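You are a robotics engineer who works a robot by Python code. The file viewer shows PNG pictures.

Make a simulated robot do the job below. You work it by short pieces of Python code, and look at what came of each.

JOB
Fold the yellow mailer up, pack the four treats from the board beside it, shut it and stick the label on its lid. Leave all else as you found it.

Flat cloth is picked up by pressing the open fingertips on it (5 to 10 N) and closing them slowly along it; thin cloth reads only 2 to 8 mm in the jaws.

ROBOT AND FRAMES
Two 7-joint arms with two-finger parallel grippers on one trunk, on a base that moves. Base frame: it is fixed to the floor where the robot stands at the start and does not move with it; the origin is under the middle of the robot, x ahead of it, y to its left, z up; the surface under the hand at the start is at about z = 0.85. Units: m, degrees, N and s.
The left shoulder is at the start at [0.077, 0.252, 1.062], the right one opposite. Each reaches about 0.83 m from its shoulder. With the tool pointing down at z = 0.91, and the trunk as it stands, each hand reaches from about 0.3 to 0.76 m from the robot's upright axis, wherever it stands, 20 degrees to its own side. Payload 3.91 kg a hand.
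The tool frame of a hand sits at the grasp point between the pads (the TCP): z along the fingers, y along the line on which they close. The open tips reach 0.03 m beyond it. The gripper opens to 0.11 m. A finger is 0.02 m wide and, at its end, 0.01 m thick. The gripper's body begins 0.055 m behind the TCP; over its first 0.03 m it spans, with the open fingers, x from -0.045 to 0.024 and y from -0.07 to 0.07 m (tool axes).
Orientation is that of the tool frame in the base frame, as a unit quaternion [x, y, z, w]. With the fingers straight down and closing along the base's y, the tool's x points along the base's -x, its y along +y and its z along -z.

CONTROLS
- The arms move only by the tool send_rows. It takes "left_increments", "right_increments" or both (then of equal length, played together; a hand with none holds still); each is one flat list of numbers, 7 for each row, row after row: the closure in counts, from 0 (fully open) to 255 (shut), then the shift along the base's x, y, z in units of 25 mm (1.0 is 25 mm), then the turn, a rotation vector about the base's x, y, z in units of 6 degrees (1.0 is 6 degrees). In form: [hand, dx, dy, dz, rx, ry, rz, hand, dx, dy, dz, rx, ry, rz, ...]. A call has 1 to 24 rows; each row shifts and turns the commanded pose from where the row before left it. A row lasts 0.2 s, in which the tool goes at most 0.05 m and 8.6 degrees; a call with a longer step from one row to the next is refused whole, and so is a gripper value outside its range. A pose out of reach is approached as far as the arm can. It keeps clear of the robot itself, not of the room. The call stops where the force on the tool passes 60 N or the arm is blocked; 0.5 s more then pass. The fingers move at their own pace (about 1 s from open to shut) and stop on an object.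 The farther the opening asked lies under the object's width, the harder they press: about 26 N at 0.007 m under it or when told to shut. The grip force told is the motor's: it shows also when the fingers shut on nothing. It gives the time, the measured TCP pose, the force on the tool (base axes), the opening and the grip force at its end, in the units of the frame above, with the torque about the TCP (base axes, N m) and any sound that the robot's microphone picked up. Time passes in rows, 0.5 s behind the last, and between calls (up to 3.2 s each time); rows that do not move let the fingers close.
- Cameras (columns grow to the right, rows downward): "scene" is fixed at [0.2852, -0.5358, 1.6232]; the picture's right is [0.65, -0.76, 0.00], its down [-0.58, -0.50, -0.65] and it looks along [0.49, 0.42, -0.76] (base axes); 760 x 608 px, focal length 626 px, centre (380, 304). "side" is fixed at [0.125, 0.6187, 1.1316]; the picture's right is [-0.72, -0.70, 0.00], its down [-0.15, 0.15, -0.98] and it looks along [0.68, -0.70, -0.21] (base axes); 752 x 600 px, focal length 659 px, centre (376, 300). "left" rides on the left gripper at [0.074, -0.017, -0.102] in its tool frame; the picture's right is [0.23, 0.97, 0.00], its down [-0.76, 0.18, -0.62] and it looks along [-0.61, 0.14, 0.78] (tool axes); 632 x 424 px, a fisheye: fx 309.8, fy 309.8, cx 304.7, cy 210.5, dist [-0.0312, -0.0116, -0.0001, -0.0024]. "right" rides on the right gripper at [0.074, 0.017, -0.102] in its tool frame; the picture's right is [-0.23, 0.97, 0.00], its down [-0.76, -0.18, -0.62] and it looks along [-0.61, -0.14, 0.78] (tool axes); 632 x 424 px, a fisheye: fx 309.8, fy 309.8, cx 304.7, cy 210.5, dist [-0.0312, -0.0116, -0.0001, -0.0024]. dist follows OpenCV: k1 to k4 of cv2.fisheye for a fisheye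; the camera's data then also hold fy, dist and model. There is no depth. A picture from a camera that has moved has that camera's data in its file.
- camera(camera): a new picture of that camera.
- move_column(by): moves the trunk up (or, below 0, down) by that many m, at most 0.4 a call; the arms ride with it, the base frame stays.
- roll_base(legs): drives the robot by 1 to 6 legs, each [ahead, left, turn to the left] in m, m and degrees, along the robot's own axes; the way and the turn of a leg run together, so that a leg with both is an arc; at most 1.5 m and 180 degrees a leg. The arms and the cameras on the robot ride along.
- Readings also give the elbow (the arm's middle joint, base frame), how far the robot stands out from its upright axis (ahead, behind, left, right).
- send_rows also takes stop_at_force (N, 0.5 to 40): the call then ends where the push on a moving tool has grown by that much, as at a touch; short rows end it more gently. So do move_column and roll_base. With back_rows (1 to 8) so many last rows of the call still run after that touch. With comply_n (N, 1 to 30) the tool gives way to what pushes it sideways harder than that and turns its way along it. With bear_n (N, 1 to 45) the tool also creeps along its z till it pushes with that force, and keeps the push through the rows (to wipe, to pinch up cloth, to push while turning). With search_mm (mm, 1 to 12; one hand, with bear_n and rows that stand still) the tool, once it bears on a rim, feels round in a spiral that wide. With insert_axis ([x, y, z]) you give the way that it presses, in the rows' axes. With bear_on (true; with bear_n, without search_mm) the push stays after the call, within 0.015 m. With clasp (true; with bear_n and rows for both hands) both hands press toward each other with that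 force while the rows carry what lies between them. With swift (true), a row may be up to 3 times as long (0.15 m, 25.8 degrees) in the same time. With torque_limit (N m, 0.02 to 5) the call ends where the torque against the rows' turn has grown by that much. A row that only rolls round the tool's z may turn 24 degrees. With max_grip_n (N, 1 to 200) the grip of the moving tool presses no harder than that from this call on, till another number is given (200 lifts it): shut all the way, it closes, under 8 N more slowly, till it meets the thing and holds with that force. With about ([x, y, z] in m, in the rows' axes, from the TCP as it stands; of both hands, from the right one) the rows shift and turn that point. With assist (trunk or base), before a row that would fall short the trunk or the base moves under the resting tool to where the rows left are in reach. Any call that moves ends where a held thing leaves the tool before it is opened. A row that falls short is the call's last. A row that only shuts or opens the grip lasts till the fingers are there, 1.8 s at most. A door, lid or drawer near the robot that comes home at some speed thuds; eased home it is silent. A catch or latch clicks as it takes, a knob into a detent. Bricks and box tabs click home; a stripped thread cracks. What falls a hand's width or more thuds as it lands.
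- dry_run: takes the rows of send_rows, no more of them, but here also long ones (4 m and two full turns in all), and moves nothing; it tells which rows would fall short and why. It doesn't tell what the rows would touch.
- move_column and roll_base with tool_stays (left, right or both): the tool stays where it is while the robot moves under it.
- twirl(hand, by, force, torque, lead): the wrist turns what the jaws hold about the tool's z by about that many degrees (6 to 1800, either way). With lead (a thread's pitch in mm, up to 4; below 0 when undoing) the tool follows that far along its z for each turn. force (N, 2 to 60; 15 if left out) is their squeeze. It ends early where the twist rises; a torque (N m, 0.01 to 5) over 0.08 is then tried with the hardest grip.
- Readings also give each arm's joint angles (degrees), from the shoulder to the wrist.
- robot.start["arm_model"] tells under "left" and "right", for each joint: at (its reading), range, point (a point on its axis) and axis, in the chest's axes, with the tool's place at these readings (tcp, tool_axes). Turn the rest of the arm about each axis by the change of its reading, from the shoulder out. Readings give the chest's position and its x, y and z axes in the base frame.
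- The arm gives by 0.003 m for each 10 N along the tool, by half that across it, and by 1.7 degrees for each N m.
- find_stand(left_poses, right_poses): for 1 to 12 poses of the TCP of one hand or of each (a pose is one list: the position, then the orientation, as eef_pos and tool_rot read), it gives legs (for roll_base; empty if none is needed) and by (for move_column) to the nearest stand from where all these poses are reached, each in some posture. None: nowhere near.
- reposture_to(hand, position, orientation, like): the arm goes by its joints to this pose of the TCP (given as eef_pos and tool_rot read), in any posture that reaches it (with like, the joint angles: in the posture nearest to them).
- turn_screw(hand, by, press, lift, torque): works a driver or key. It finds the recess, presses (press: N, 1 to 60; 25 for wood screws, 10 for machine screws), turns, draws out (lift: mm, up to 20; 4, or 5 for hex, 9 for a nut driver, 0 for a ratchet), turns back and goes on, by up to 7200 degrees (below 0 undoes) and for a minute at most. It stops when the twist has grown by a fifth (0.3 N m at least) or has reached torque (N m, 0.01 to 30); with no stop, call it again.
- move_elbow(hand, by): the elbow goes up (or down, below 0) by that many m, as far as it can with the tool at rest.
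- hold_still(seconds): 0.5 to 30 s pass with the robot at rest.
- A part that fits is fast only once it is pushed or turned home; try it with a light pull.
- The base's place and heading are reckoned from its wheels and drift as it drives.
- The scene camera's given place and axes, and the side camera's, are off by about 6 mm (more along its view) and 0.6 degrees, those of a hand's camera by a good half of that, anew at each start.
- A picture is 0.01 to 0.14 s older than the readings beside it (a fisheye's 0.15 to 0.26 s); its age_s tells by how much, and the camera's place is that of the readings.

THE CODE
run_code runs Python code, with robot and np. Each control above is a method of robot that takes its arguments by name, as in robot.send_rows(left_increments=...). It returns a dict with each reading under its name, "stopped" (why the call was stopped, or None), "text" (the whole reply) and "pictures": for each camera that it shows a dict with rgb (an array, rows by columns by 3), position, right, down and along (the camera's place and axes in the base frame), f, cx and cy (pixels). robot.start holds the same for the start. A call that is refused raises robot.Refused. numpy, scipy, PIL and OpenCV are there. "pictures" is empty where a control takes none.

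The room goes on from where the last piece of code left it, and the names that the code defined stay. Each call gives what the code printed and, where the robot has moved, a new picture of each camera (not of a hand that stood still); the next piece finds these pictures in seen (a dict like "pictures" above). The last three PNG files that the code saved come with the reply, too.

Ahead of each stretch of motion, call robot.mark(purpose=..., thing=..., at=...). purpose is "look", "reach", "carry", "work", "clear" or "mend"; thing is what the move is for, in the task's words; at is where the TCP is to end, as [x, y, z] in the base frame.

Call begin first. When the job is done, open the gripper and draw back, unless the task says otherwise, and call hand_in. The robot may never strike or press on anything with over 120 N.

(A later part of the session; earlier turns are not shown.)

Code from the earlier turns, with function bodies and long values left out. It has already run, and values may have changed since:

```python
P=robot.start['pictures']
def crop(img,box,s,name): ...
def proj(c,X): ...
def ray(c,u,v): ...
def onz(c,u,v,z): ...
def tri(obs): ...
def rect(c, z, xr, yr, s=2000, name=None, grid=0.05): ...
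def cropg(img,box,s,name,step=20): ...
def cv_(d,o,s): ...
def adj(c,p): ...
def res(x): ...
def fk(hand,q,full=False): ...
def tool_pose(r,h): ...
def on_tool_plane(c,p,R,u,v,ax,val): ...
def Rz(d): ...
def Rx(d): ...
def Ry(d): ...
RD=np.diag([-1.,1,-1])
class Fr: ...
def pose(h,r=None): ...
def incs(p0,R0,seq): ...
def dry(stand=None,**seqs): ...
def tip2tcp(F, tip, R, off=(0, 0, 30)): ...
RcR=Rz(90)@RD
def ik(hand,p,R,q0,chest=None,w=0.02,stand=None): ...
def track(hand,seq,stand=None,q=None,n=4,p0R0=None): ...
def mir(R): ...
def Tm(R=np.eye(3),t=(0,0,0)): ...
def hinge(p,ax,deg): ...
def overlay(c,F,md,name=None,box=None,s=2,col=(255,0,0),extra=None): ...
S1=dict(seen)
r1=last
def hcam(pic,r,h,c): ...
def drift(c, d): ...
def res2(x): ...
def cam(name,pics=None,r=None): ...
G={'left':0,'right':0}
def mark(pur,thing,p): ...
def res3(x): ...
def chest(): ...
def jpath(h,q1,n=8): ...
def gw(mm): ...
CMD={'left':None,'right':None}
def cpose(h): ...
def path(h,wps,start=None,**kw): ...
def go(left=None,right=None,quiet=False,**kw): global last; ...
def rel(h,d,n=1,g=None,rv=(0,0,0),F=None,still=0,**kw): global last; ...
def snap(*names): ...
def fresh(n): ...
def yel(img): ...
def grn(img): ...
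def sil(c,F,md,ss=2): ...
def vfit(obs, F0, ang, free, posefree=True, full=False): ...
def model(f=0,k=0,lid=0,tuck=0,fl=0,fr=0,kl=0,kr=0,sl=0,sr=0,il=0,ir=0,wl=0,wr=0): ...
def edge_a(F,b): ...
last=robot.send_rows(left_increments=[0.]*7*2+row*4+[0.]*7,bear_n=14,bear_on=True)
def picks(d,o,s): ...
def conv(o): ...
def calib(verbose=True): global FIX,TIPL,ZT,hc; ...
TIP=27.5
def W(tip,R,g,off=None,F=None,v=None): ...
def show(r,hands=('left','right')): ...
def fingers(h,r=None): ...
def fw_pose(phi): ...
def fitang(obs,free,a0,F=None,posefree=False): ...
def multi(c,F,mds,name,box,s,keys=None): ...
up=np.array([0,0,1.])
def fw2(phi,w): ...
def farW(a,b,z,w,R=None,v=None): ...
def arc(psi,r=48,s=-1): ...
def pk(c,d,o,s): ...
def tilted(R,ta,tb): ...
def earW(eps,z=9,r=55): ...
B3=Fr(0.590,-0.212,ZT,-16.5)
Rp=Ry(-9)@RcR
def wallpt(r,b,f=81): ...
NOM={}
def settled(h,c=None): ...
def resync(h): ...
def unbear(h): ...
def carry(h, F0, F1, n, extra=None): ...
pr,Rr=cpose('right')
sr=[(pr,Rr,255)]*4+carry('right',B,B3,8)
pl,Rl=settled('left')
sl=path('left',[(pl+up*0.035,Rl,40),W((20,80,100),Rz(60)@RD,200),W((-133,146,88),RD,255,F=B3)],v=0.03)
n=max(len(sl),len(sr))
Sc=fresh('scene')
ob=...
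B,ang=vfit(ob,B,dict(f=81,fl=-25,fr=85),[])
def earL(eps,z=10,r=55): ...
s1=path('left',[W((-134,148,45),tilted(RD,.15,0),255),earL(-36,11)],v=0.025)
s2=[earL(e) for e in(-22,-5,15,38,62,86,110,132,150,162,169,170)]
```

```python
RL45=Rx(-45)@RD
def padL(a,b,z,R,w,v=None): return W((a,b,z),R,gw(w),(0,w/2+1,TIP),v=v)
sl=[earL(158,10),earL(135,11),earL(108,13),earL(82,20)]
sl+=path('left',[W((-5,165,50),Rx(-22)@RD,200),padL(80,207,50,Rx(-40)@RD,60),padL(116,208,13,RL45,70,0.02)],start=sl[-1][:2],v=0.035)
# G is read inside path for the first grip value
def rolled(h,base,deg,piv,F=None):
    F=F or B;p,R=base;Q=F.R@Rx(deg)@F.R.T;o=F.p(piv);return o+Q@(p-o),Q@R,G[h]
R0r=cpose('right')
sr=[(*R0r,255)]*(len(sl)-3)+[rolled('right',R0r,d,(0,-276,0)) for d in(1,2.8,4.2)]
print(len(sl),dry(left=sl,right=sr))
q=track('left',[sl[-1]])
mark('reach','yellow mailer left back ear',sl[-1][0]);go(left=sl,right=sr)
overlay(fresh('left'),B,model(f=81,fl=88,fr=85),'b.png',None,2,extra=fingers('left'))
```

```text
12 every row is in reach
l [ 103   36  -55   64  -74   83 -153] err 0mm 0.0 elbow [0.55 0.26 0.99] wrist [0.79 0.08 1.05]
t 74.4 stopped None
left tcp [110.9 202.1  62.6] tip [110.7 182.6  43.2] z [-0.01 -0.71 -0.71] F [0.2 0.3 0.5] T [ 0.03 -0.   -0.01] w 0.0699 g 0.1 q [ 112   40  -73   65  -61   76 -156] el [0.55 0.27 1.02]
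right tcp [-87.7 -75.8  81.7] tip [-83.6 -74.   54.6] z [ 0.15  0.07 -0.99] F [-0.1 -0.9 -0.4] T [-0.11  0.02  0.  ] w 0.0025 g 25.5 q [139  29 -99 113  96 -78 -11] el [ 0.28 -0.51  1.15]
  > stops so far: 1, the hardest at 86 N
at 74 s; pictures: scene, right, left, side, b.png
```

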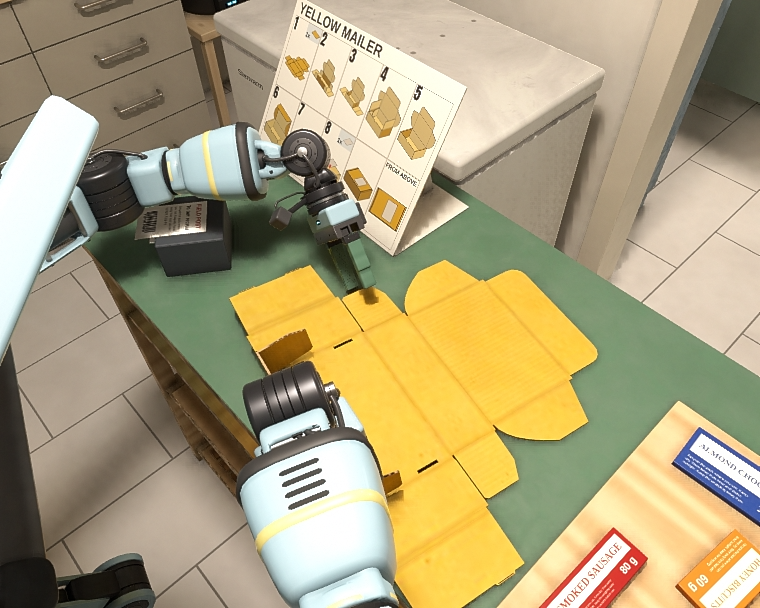

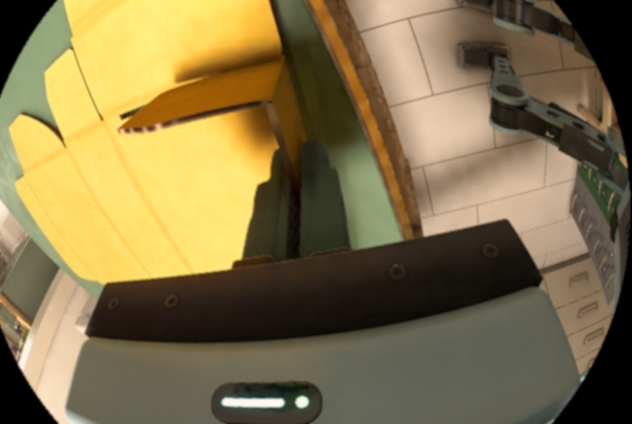

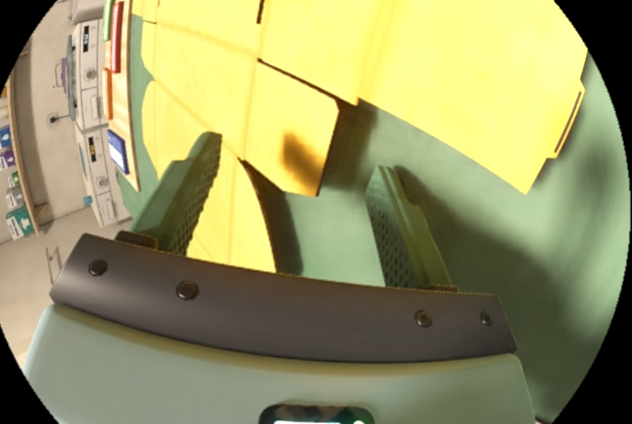

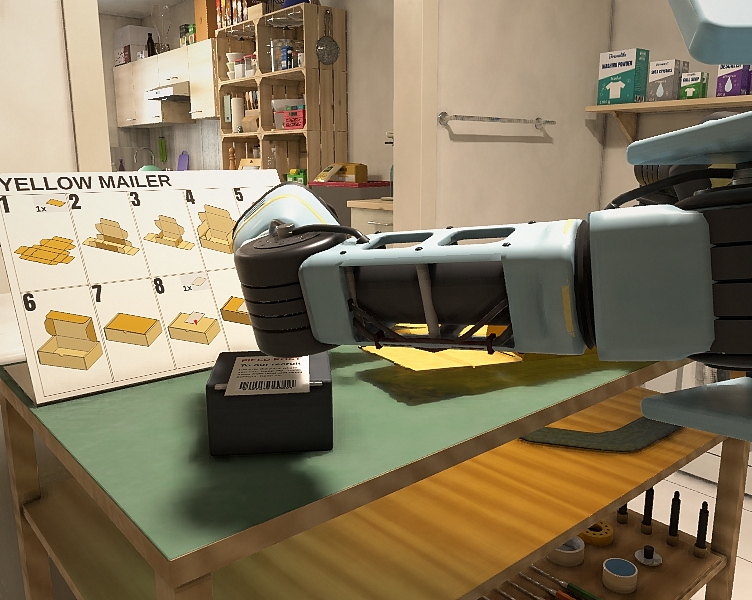

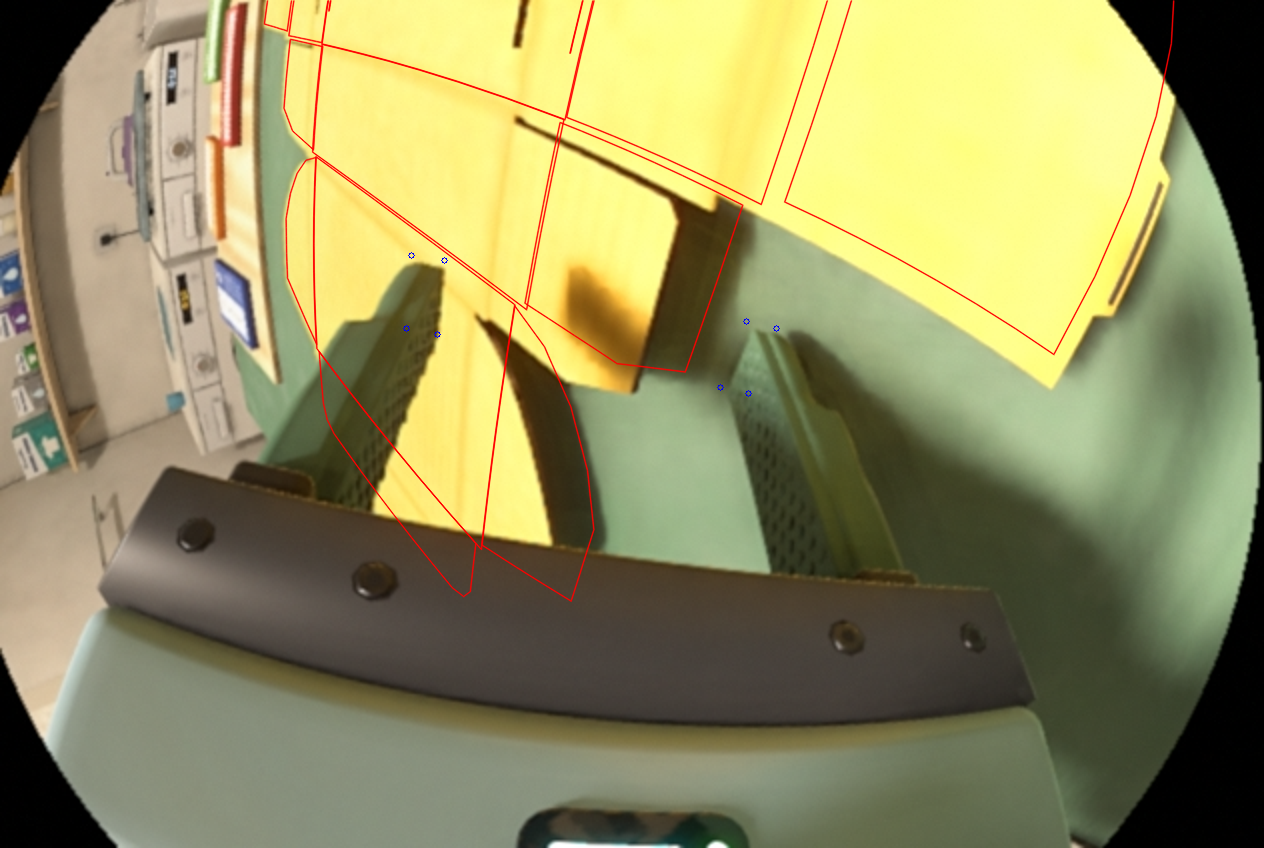

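```python
def keL(phi,a0=114):
    t=np.interp(phi,[28,90],[45,0]);R=Ry(-np.interp(phi,[50,140],[0,7]))@Rx(-t)@RD;c,s=np.cos(np.radians(phi)),np.sin(np.radians(phi))
    w=np.interp(phi,[35,90],[70,38])
    if phi<=90: tip=np.array([a0,114.5+73.5*c+1.5*s,1.5+73.5*s-1.5*c])+np.interp(phi,[28,90],[32,24])*R[:,2]
    else: tip=np.array([a0,114.5+50*c+1.5*s,1.5+50*s-1.5*c])
    return padL(*tip,R,w)
sl=[padL(115,196,12,RL45,70),padL(114,178,12,RL45,70),padL(114,164,12,RL45,70),keL(28),keL(28),keL(33)]
sr=[(*cpose('right'),255)]*2+[rolled('right',R0r,d,(0,-276,0)) for d in(3.2,1.4,0,0)]
s2=[keL(p) for p in(42,52,62,72,82,92,105,120,135,150,162,169,171)]
print(dry(left=sl+s2,right=sr+[sr[-1]]*len(s2)))
mark('work','yellow mailer left back ear',s2[4][0]);go(left=sl+s2[:5],right=sr)
overlay(fresh('left'),B,model(f=81,fl=88,fr=85,kl=82),'b.png',None,2,extra=fingers('left'))
```

```text
every row is in reach
t 77.1 stopped None
left tcp [110.5 103.6  82.4] tip [111.7 100.9  55. ] z [ 0.04 -0.1  -0.99] F [-0.4  1.1 -0.9] T [0.   0.   0.02] w 0.0427 g 0.0 q [ 130   18  -93   60  -81   88 -133] el [0.56 0.14 1.1 ]
right tcp [-87.3 -71.9  66. ] tip [-83.1 -71.9  38.8] z [ 0.15 -0.   -0.99] F [-0.5 -0.4 -0.7] T [ 0.01 -0.01 -0.16] w 0.0025 g 26.3 q [ 139   26 -101  112   94  -80  -10] el [ 0.29 -0.5   1.15]
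  > stops so far: 1, the hardest at 86 N
at 77 s; pictures: scene, right, left, side, b.png
```

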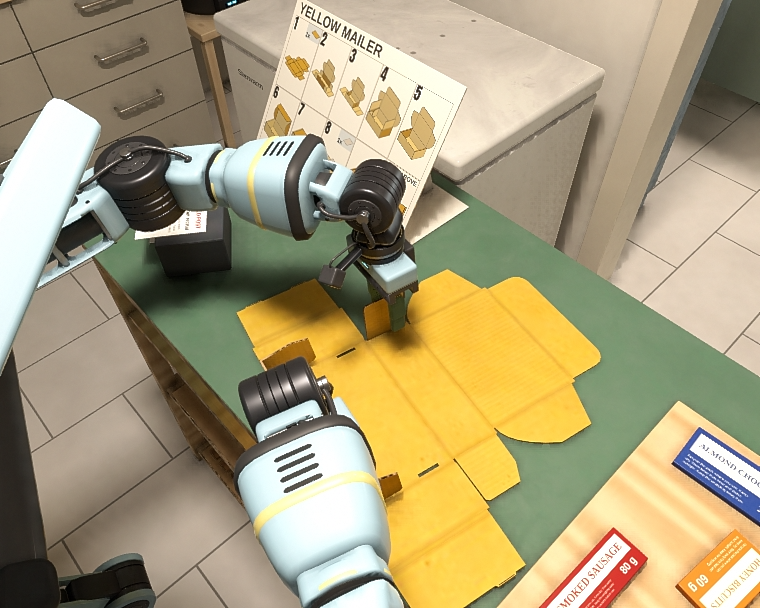

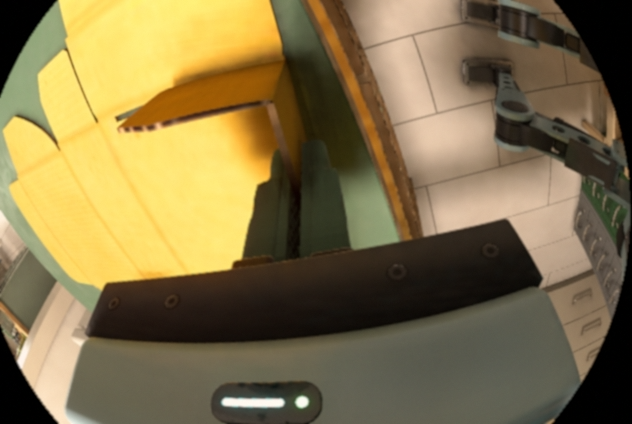

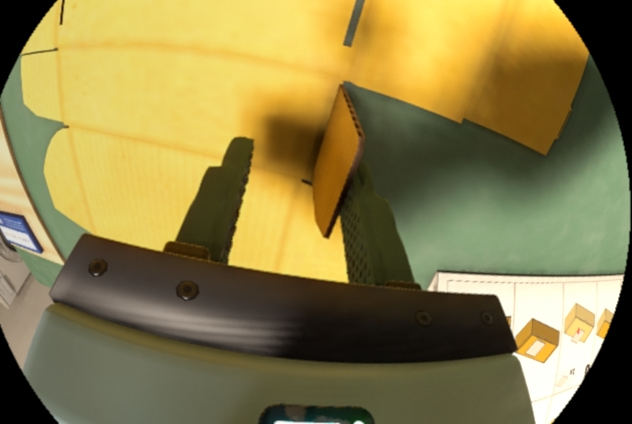

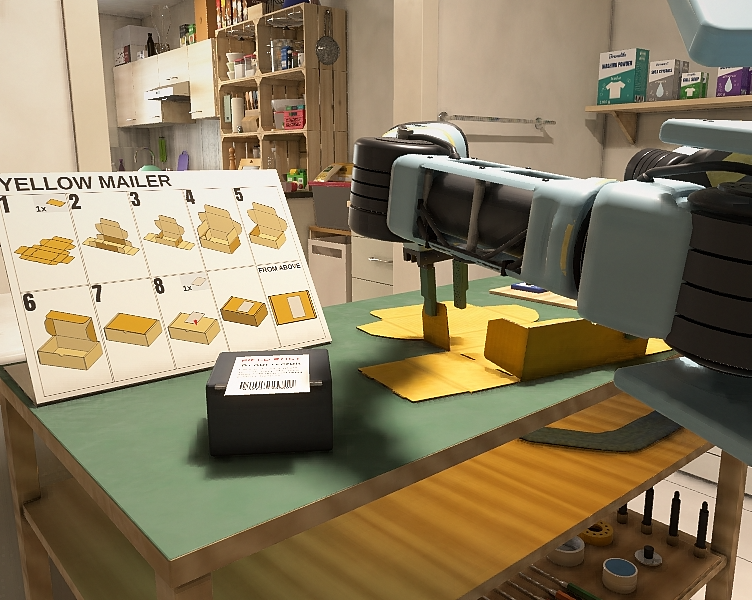

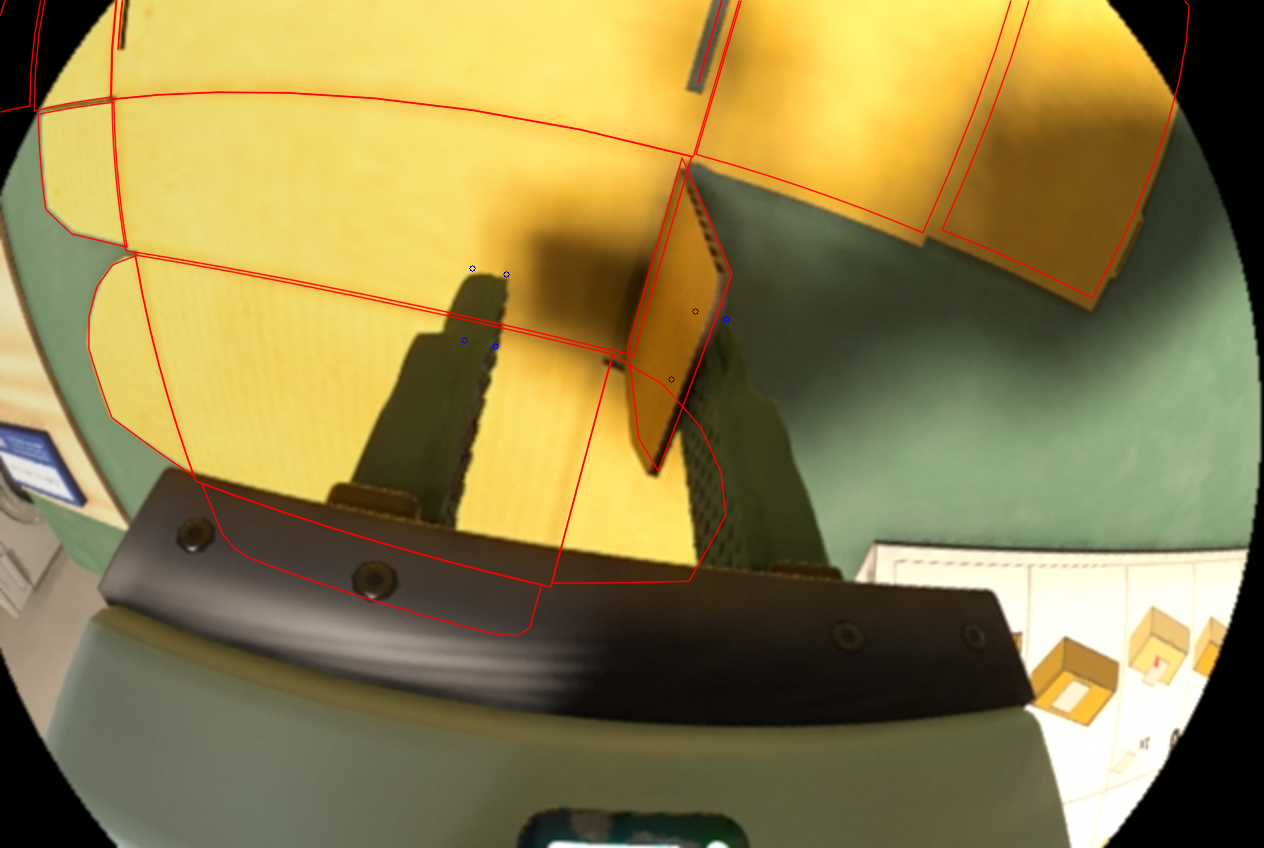

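```python
resync('left')
s3=s2[5:]
mark('work','yellow mailer left back ear',s3[-1][0]);go(left=s3+[s3[-1]]*2,stop_at_force=12)
s4=[keL(160),keL(140),keL(118)]+[W((119,98,45),Ry(-2)@RD,gw(40)),W((123,114.5,39),RD,gw(44))]
print(dry(left=s4))
mark('reach','yellow mailer left back ear',s4[-1][0]);go(left=s4+[s4[-1]])
Lc=fresh('left')
multi(Lc,B,[model(f=81,kl=a) for a in(80,90,100)],'b.png',(150,0,500,280),3,['keL','sideL','slotL1'])
overlay(fresh('scene'),B,model(f=81,fl=88,fr=85,kl=88),'a.png',(200,240,640,608),3)
```

```text
t 80.9 stopped None
left tcp [109.8  46.1  37.6] tip [113.   46.   10.3] z [ 0.12 -0.   -0.99] F [-0.2  0.   1.3] T [ 0.03 -0.01  0.02] w 0.0379 g 0.1 q [ 128    8  -97   57  -88   84 -126] el [0.55 0.09 1.09]
right tcp [-86.8 -72.   65.9] tip [-82.6 -71.9  38.7] z [ 0.15  0.   -0.99] F [ 0.  -0.1 -1. ] T [ 0.05 -0.05 -0.16] w 0.0025 g 25.9 q [ 139   26 -101  112   94  -80  -10] el [ 0.29 -0.5   1.14]
  > stops so far: 1, the hardest at 86 N
every row is in reach
t 82.7 stopped None
left tcp [121.  117.4  64.6] tip [121.  117.2  37.1] z [-0. -0. -1.] F [ 0.3  0.1 -0.1] T [ 0.01 -0.01 -0.01] w 0.0435 g 0.1 q [ 129   14  -94   52  -83   92 -137] el [0.56 0.12 1.1 ]
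right tcp [-86.8 -71.9  65.9] tip [-82.6 -71.8  38.7] z [ 0.15  0.   -0.99] F [ 0.2  0.1 -0.3] T [ 0.08 -0.05 -0.03] w 0.0025 g 25.7 q [ 139   26 -101  112   94  -80  -10] el [ 0.29 -0.5   1.14]
  > stops so far: 1, the hardest at 86 N
at 83 s; pictures: scene, left, side, b.png, a.png
```

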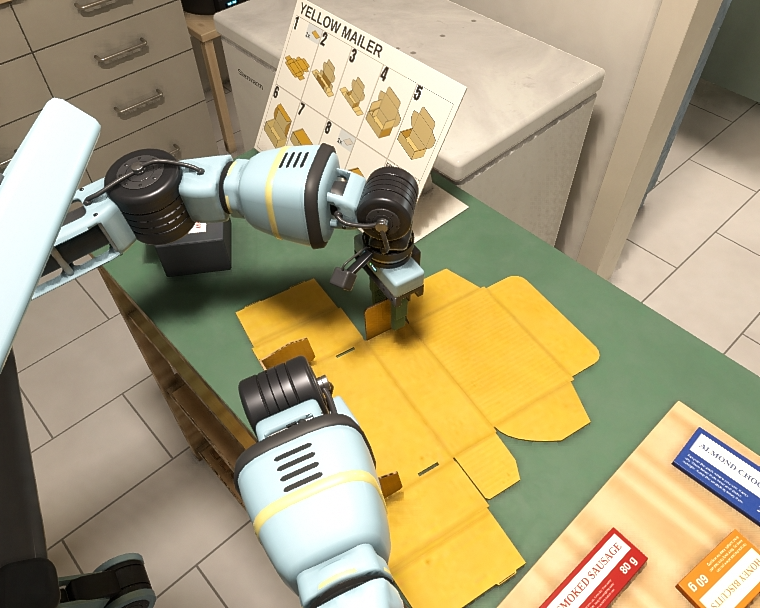

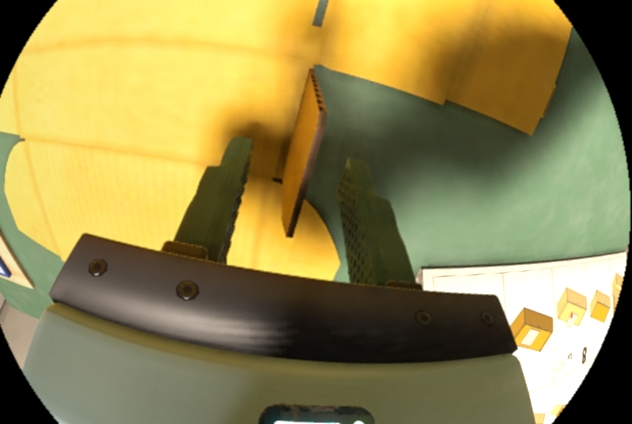

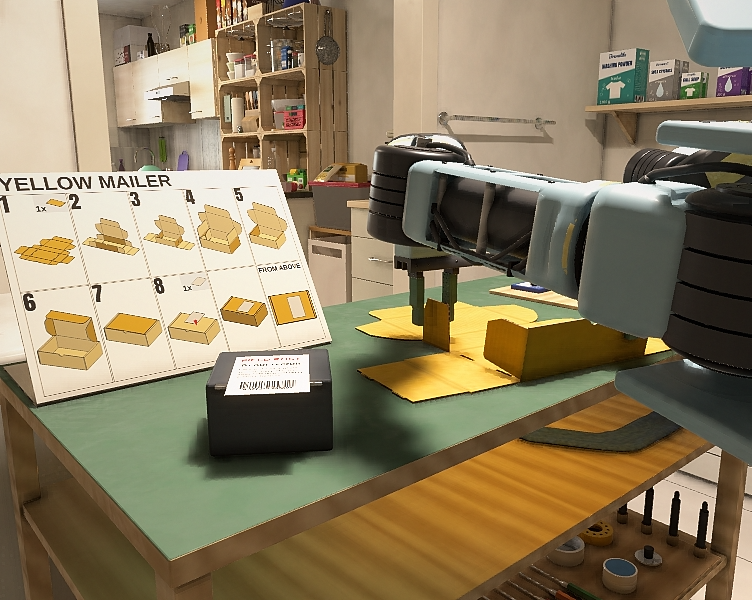

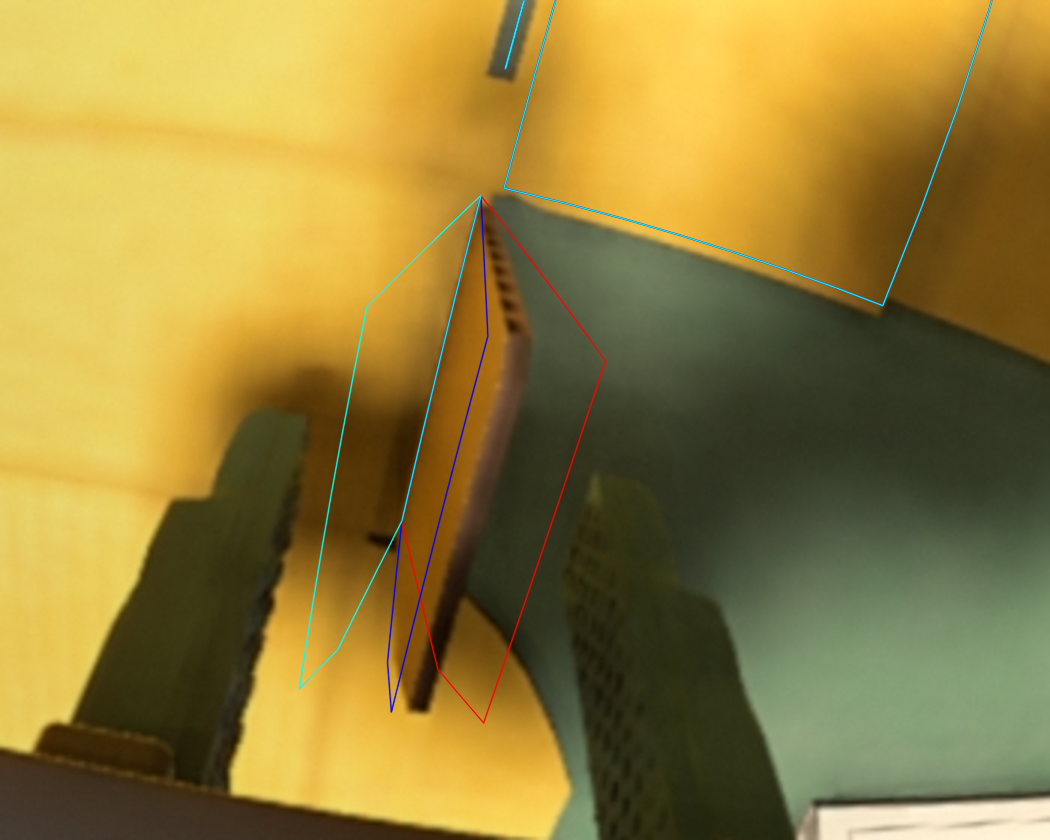

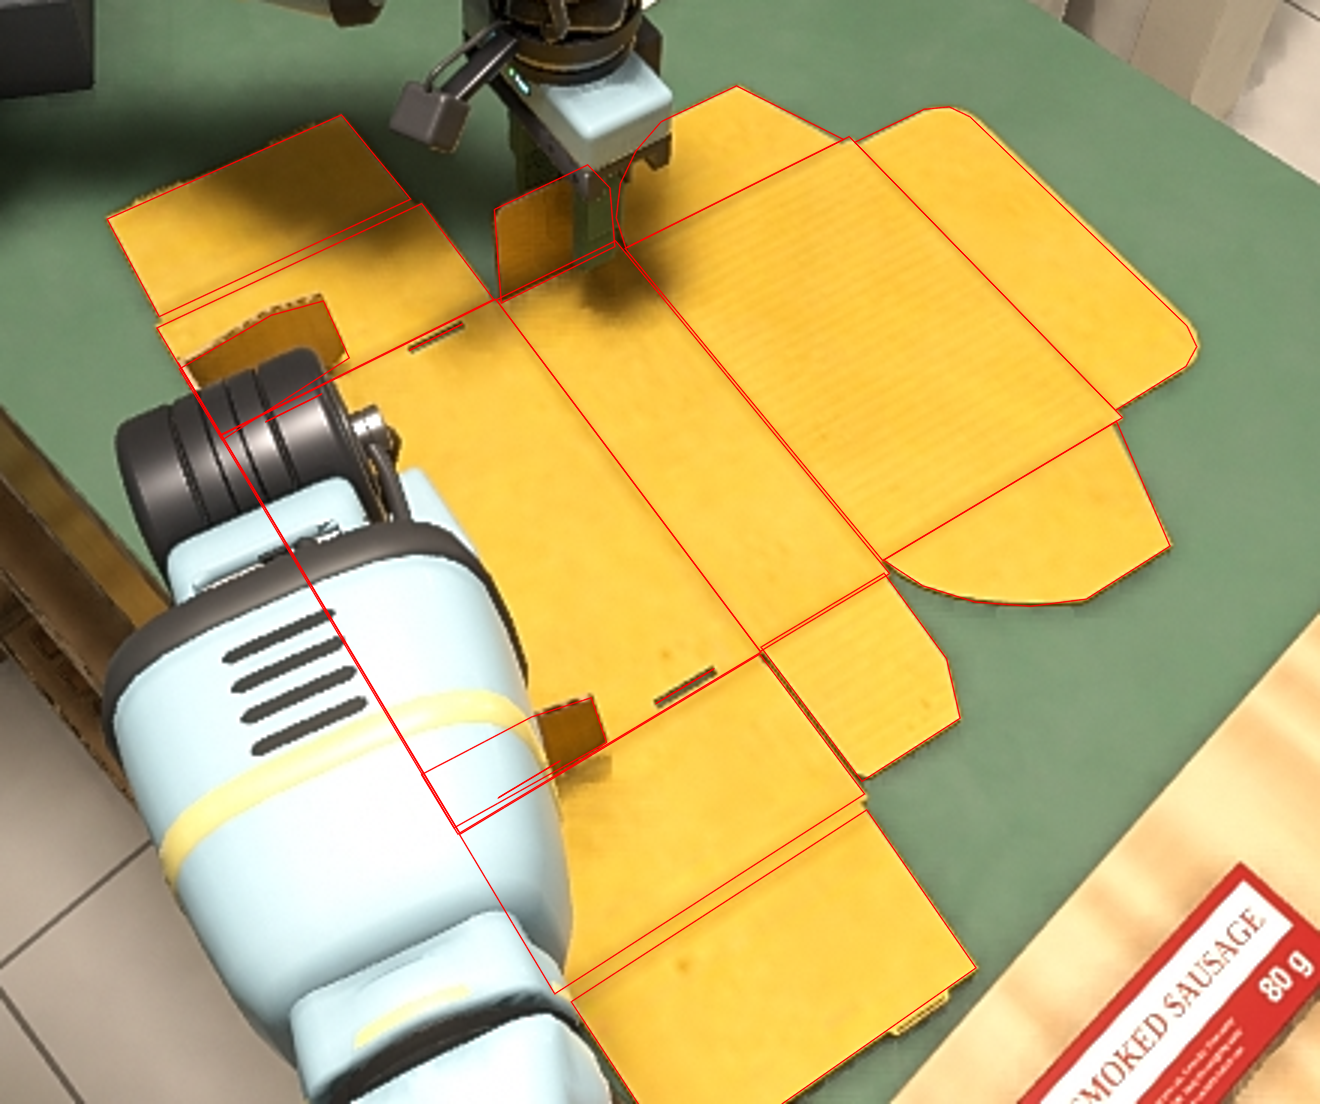

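```python
resync('left');resync('right')
sl=[W((125,114.5,38),RD,gw(25)),W((126,114.5,38),RD,255)]
pr,Rr=cpose('right')
sr=[(pr,Rr,gw(20))]*2;G['right']=gw(20)
sr+=path('right',[W(wallpt(84,-68),Rp,gw(40)),W((-25,-40,92),Rz(45)@RD,gw(80)),W((2,-30,45),Rz(5)@RD,0),W((4,-30,7),RD,0,v=0.02)],v=0.03)
print(len(sr),dry(left=sl+[sl[-1]]*(len(sr)-2),right=sr))
mark('reach','yellow mailer',sr[-1][0]);go(left=sl,right=sr,quiet=True)
mark('work','yellow mailer',B.p(4,-30,30))
rel('right',(0,0,0),n=3,bear_n=30,bear_on=True);show(last,('left',))
overlay(fresh('scene'),B,model(f=81,fl=86,fr=85,kl=90),'a.png',(200,240,640,608),3)
```

```text
18 every row is in reach
t 87.7 stopped None
right tcp [  3.1 -29.5  29.8] tip [  3.1 -29.6   2.3] z [ 0. -0. -1.] F [-2.2 -3.  24.1] T [-0.24  0.06 -0.03] w 0.1098 g 0.1 q [ 136   10 -108   79  107  -78   60] el [ 0.35 -0.43  1.13]
  > stops so far: 1, the hardest at 86 N
t 87.7 stopped None
left tcp [125.4 115.   65.6] tip [125.6 115.   38.1] z [ 0.01 -0.   -1.  ] F [ 2.5  1.2 -0.1] T [-0.03 -0.18 -0.04] w 0.0023 g 26.0 q [ 129   12  -94   50  -83   92 -138] el [0.55 0.11 1.09]
  > stops so far: 1, the hardest at 86 N
at 88 s; pictures: scene, right, left, side, a.png
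```

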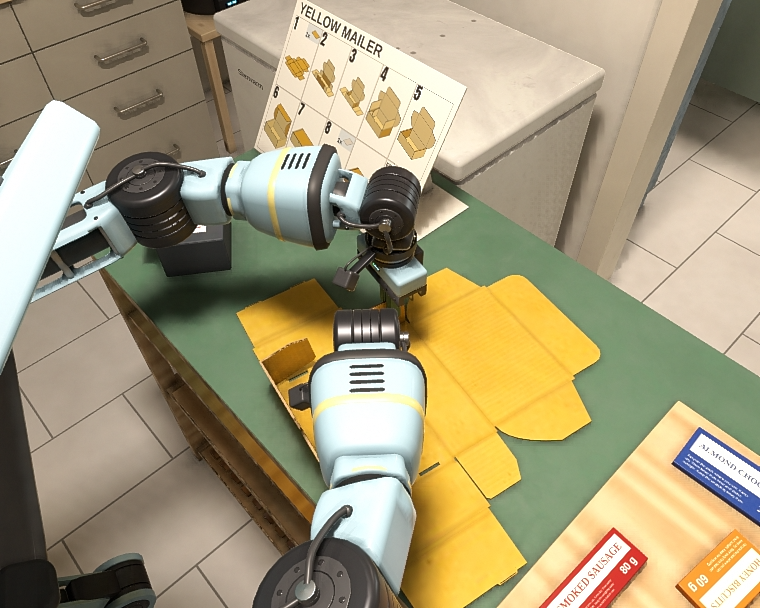

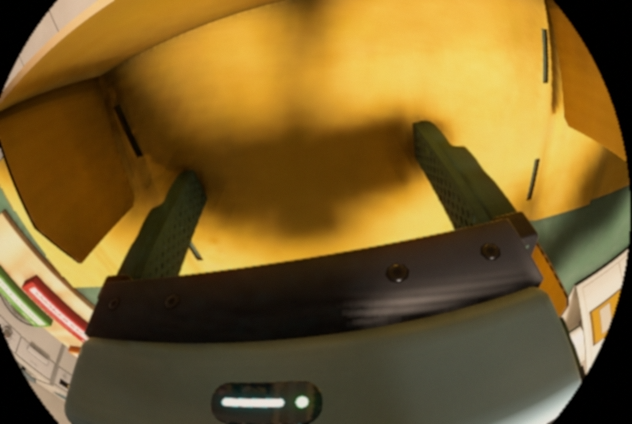

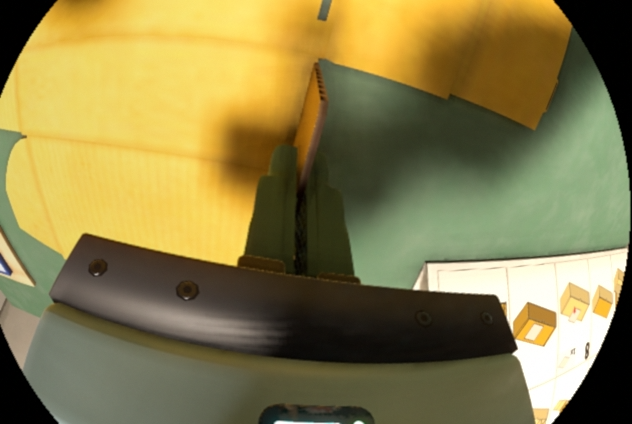

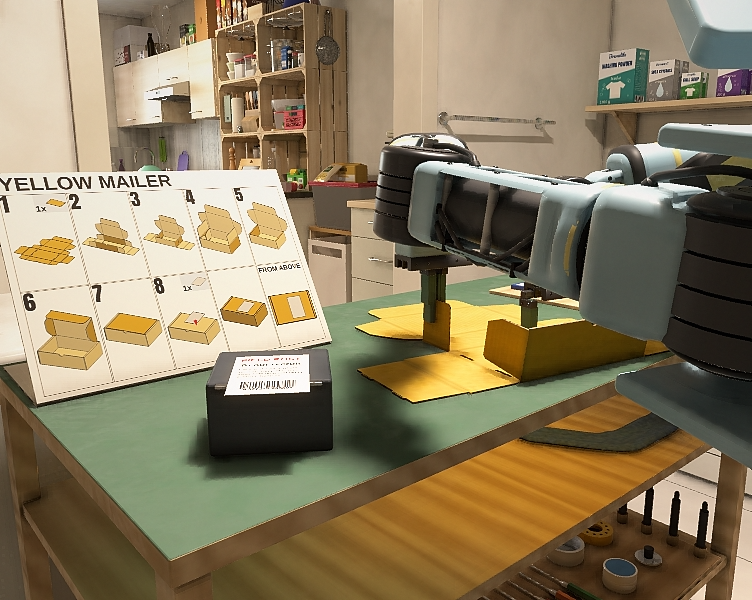

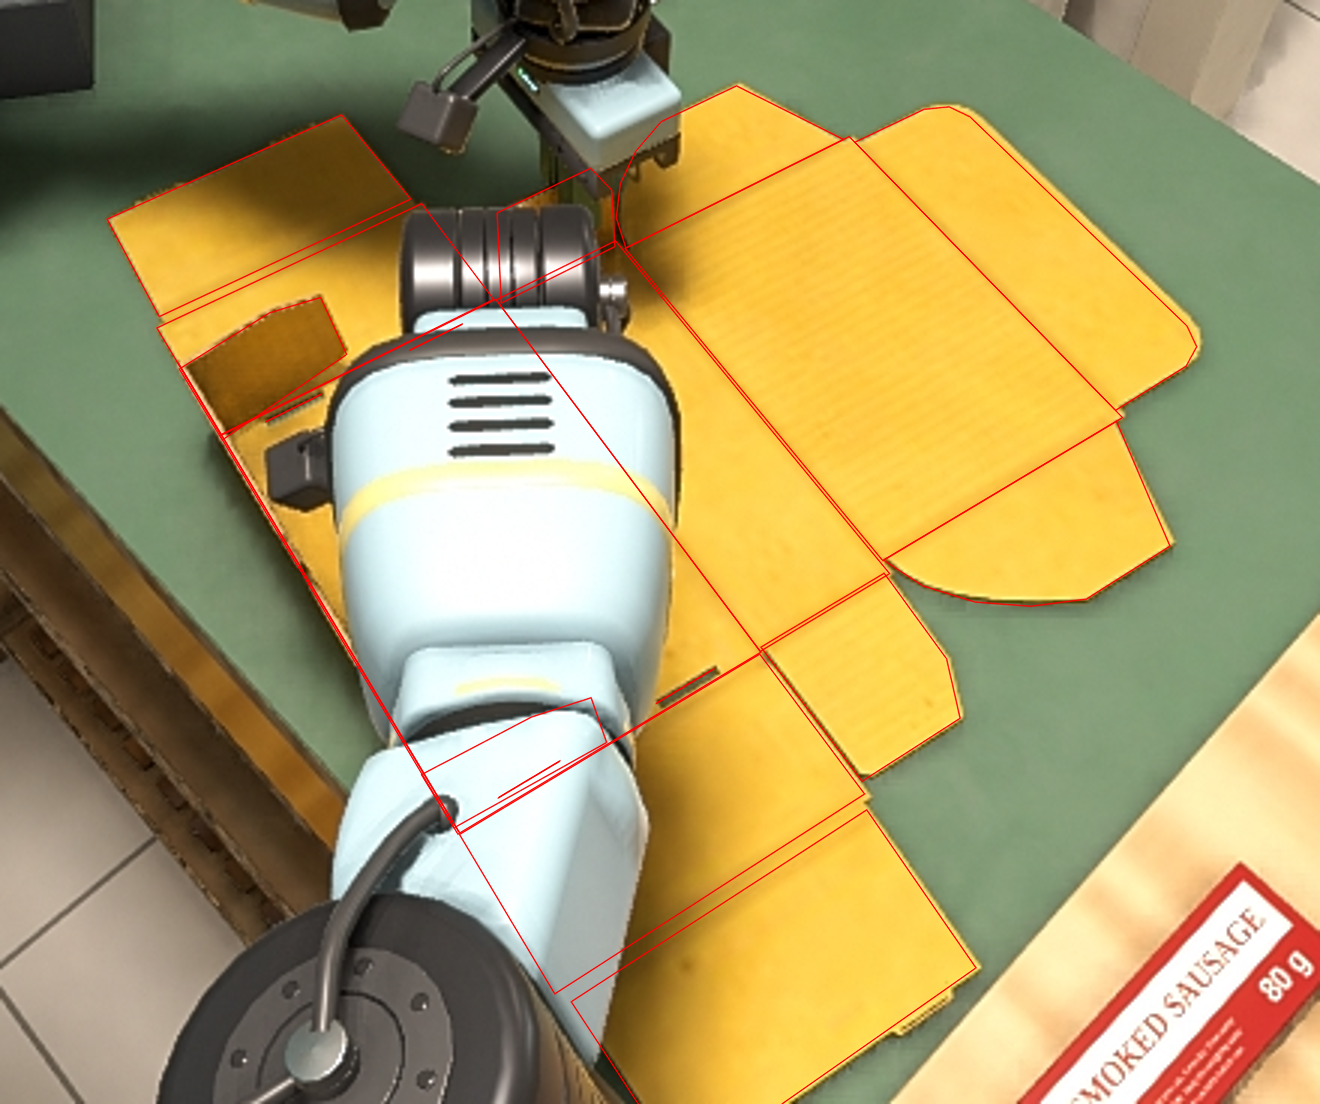

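```python
B=Fr(*(B.p(1,0,0)),B.yaw)
pl0,Rl0=cpose('left');tl0=B.inv(pl0);Rb0=B.R.T@Rl0
HB=np.array([78.5,0,1.5]);cen0=tl0+Rb0@np.array([0,0,9.])
def backW(th,cen=None,tmax=28):
    c=HB+Ry(-th)@((cen0 if cen is None else cen)-HB);R=Ry(-min(th,tmax))@Rb0
    return W(c,R,255,(0,0,9))
s1=[backW(t) for t in(4,10,16,22,28,35,42,49,55)]
s2=[backW(t) for t in(62,69,76,82,88)]
print(dry(left=s1+s2))
mark('work','yellow mailer back wall',s1[-1][0]);go(left=s1+[s1[-1]]*2,stop_at_force=22)
multi(fresh('scene'),B,[model(k=a,kl=90) for a in(45,55)],'a.png',(200,140,640,520),3,['back','lid','tuck','wingR','keR','innerR','innerL'])
multi(fresh('left'),B,[model(k=a,kl=90) for a in(45,55)],'b.png',(100,0,500,280),3,['keL','back','slotL1'])
```

```text
every row is in reach
t 91.2 stopped None
left tcp [ 58.4 117.6  81. ] tip [ 71.9 117.9  57. ] z [ 0.49  0.01 -0.87] F [10.6  5.3 -2.5] T [ 0.16 -0.51  0.29] w 0.0024 g 26.3 q [ 136   30 -101  100 -108   77 -101] el [0.55 0.21 1.13]
right tcp [  1.  -28.3  30.1] tip [  0.9 -28.2   2.6] z [-0.  0. -1.] F [-7.  -3.5 30.4] T [-0.23  0.2   0.48] w 0.1098 g 0.2 q [ 136   10 -108   79  107  -78   59] el [ 0.35 -0.43  1.13]
  > stops so far: 1, the hardest at 86 N
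at 91 s; pictures: scene, left, side, a.png, b.png
```

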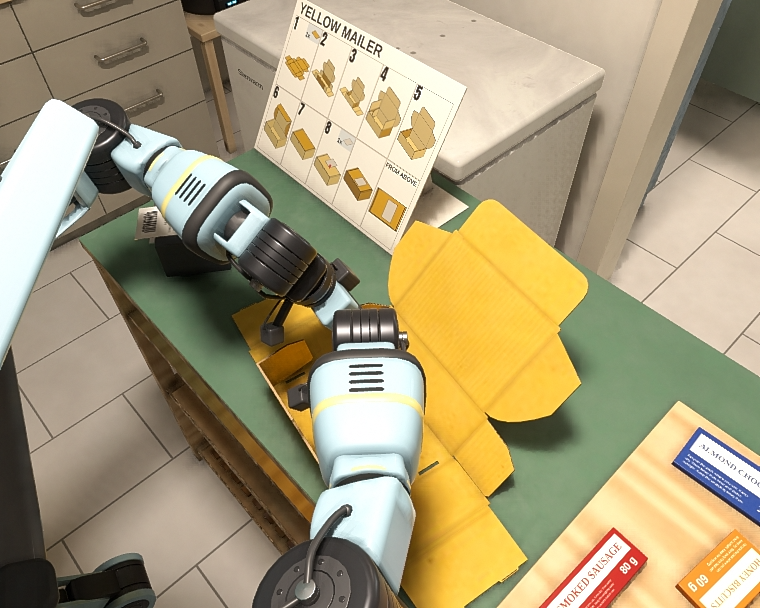

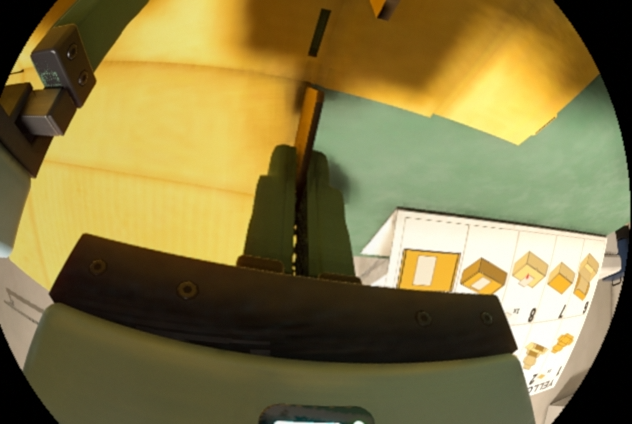

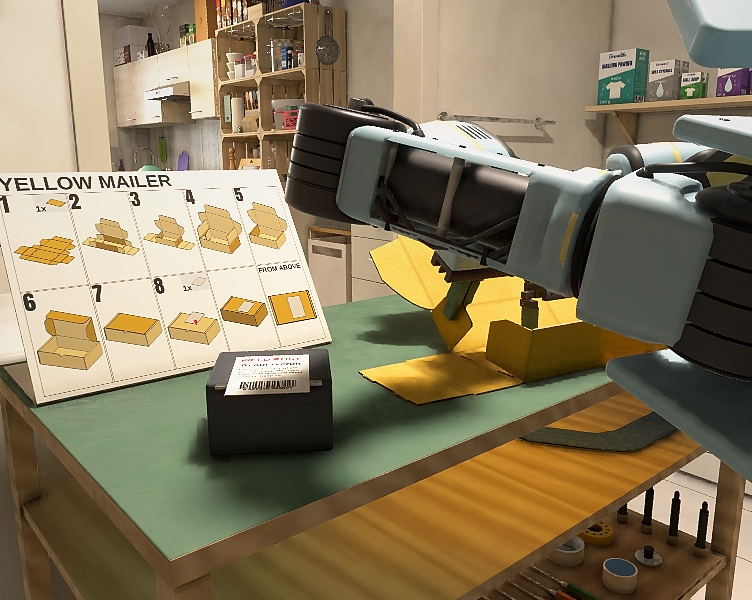

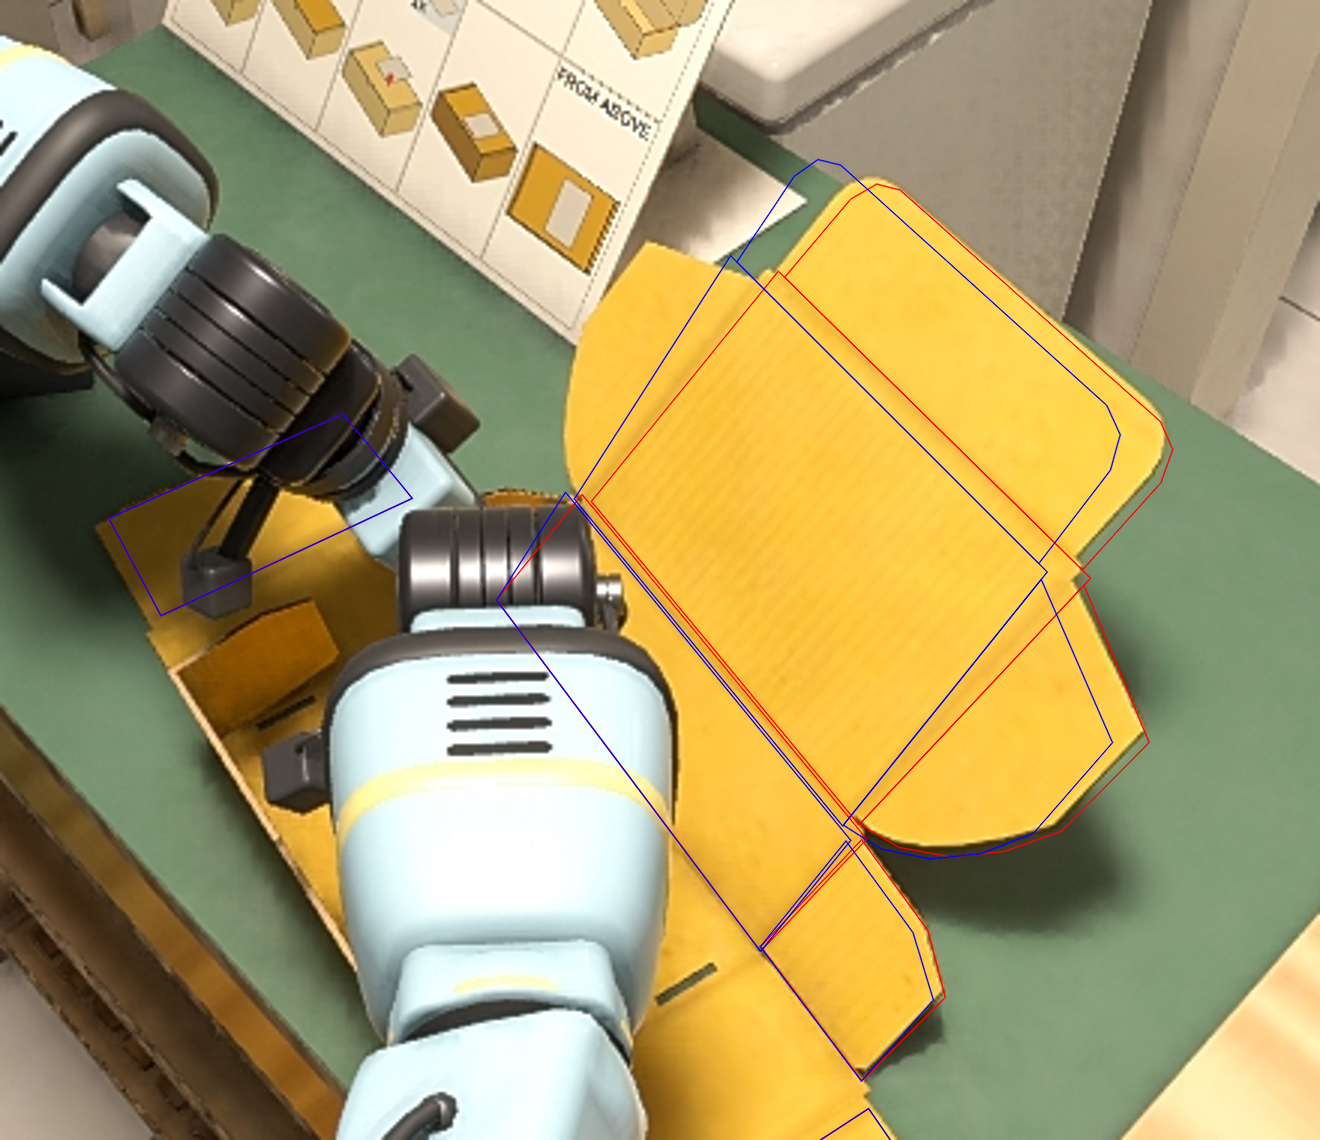

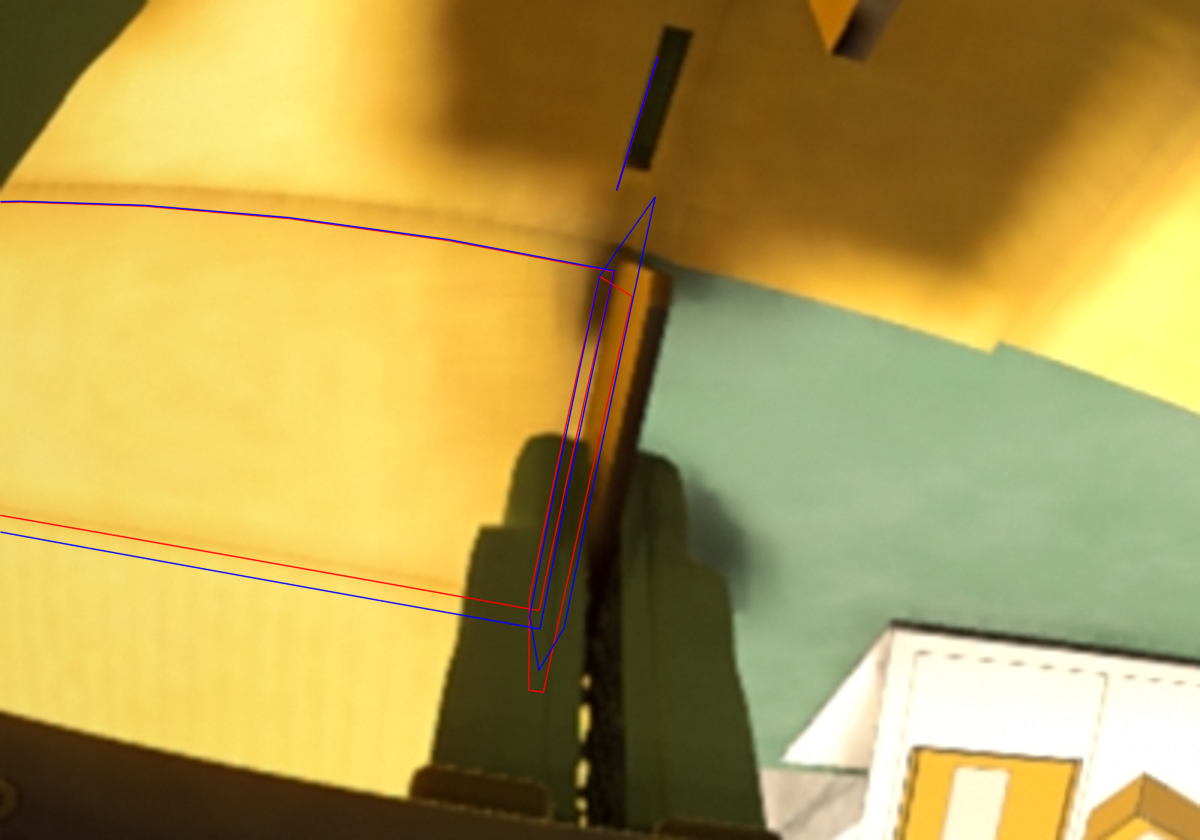

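```python
def backW2(th,t,da=-2):
    c=HB+[da,0,0]+Ry(-th)@(cen0-HB);return W(c+[0,1.5,0],Ry(-t)@Rb0,255,(0,0,9))
s2=[backW2(a,t,d) for a,t,d in((62,28,-.5),(69,28,-1),(76,27.5,-1.5),(83,27,-2),(89,26,-2),(94,25,-2))]
mark('work','yellow mailer back wall',s2[-1][0]);go(left=s2+[s2[-1]]*2,stop_at_force=18)
multi(fresh('scene'),B,[model(k=a,kl=90) for a in(75,85)],'a.png',(200,140,640,520),3,['back','lid','tuck','wingR','keR','innerR','innerL','slotR1'])
multi(fresh('side'),B,[model(f=81,fl=86,k=a,kl=90) for a in(75,85)],'b.png',(340,220,680,420),4,['keL','back','wingL','innerL'])
```

```text
t 93.8 stopped None
left tcp [ 13.  116.   59.9] tip [ 25.2 116.1  35.3] z [ 0.45  0.   -0.89] F [3.8 4.5 8.9] T [ 0.16 -0.53  0.27] w 0.0024 g 25.7 q [ 135   32 -101  109 -108   79  -96] el [0.56 0.23 1.12]
right tcp [  0.9 -28.3  30.1] tip [  0.9 -28.3   2.6] z [ 0.  0. -1.] F [-4.3 -3.  29.4] T [-0.29  0.15  0.5 ] w 0.1098 g 0.2 q [ 136   10 -108   79  107  -78   59] el [ 0.35 -0.43  1.13]
  > stops so far: 1, the hardest at 86 N
at 94 s; pictures: scene, left, side, a.png, b.png
```

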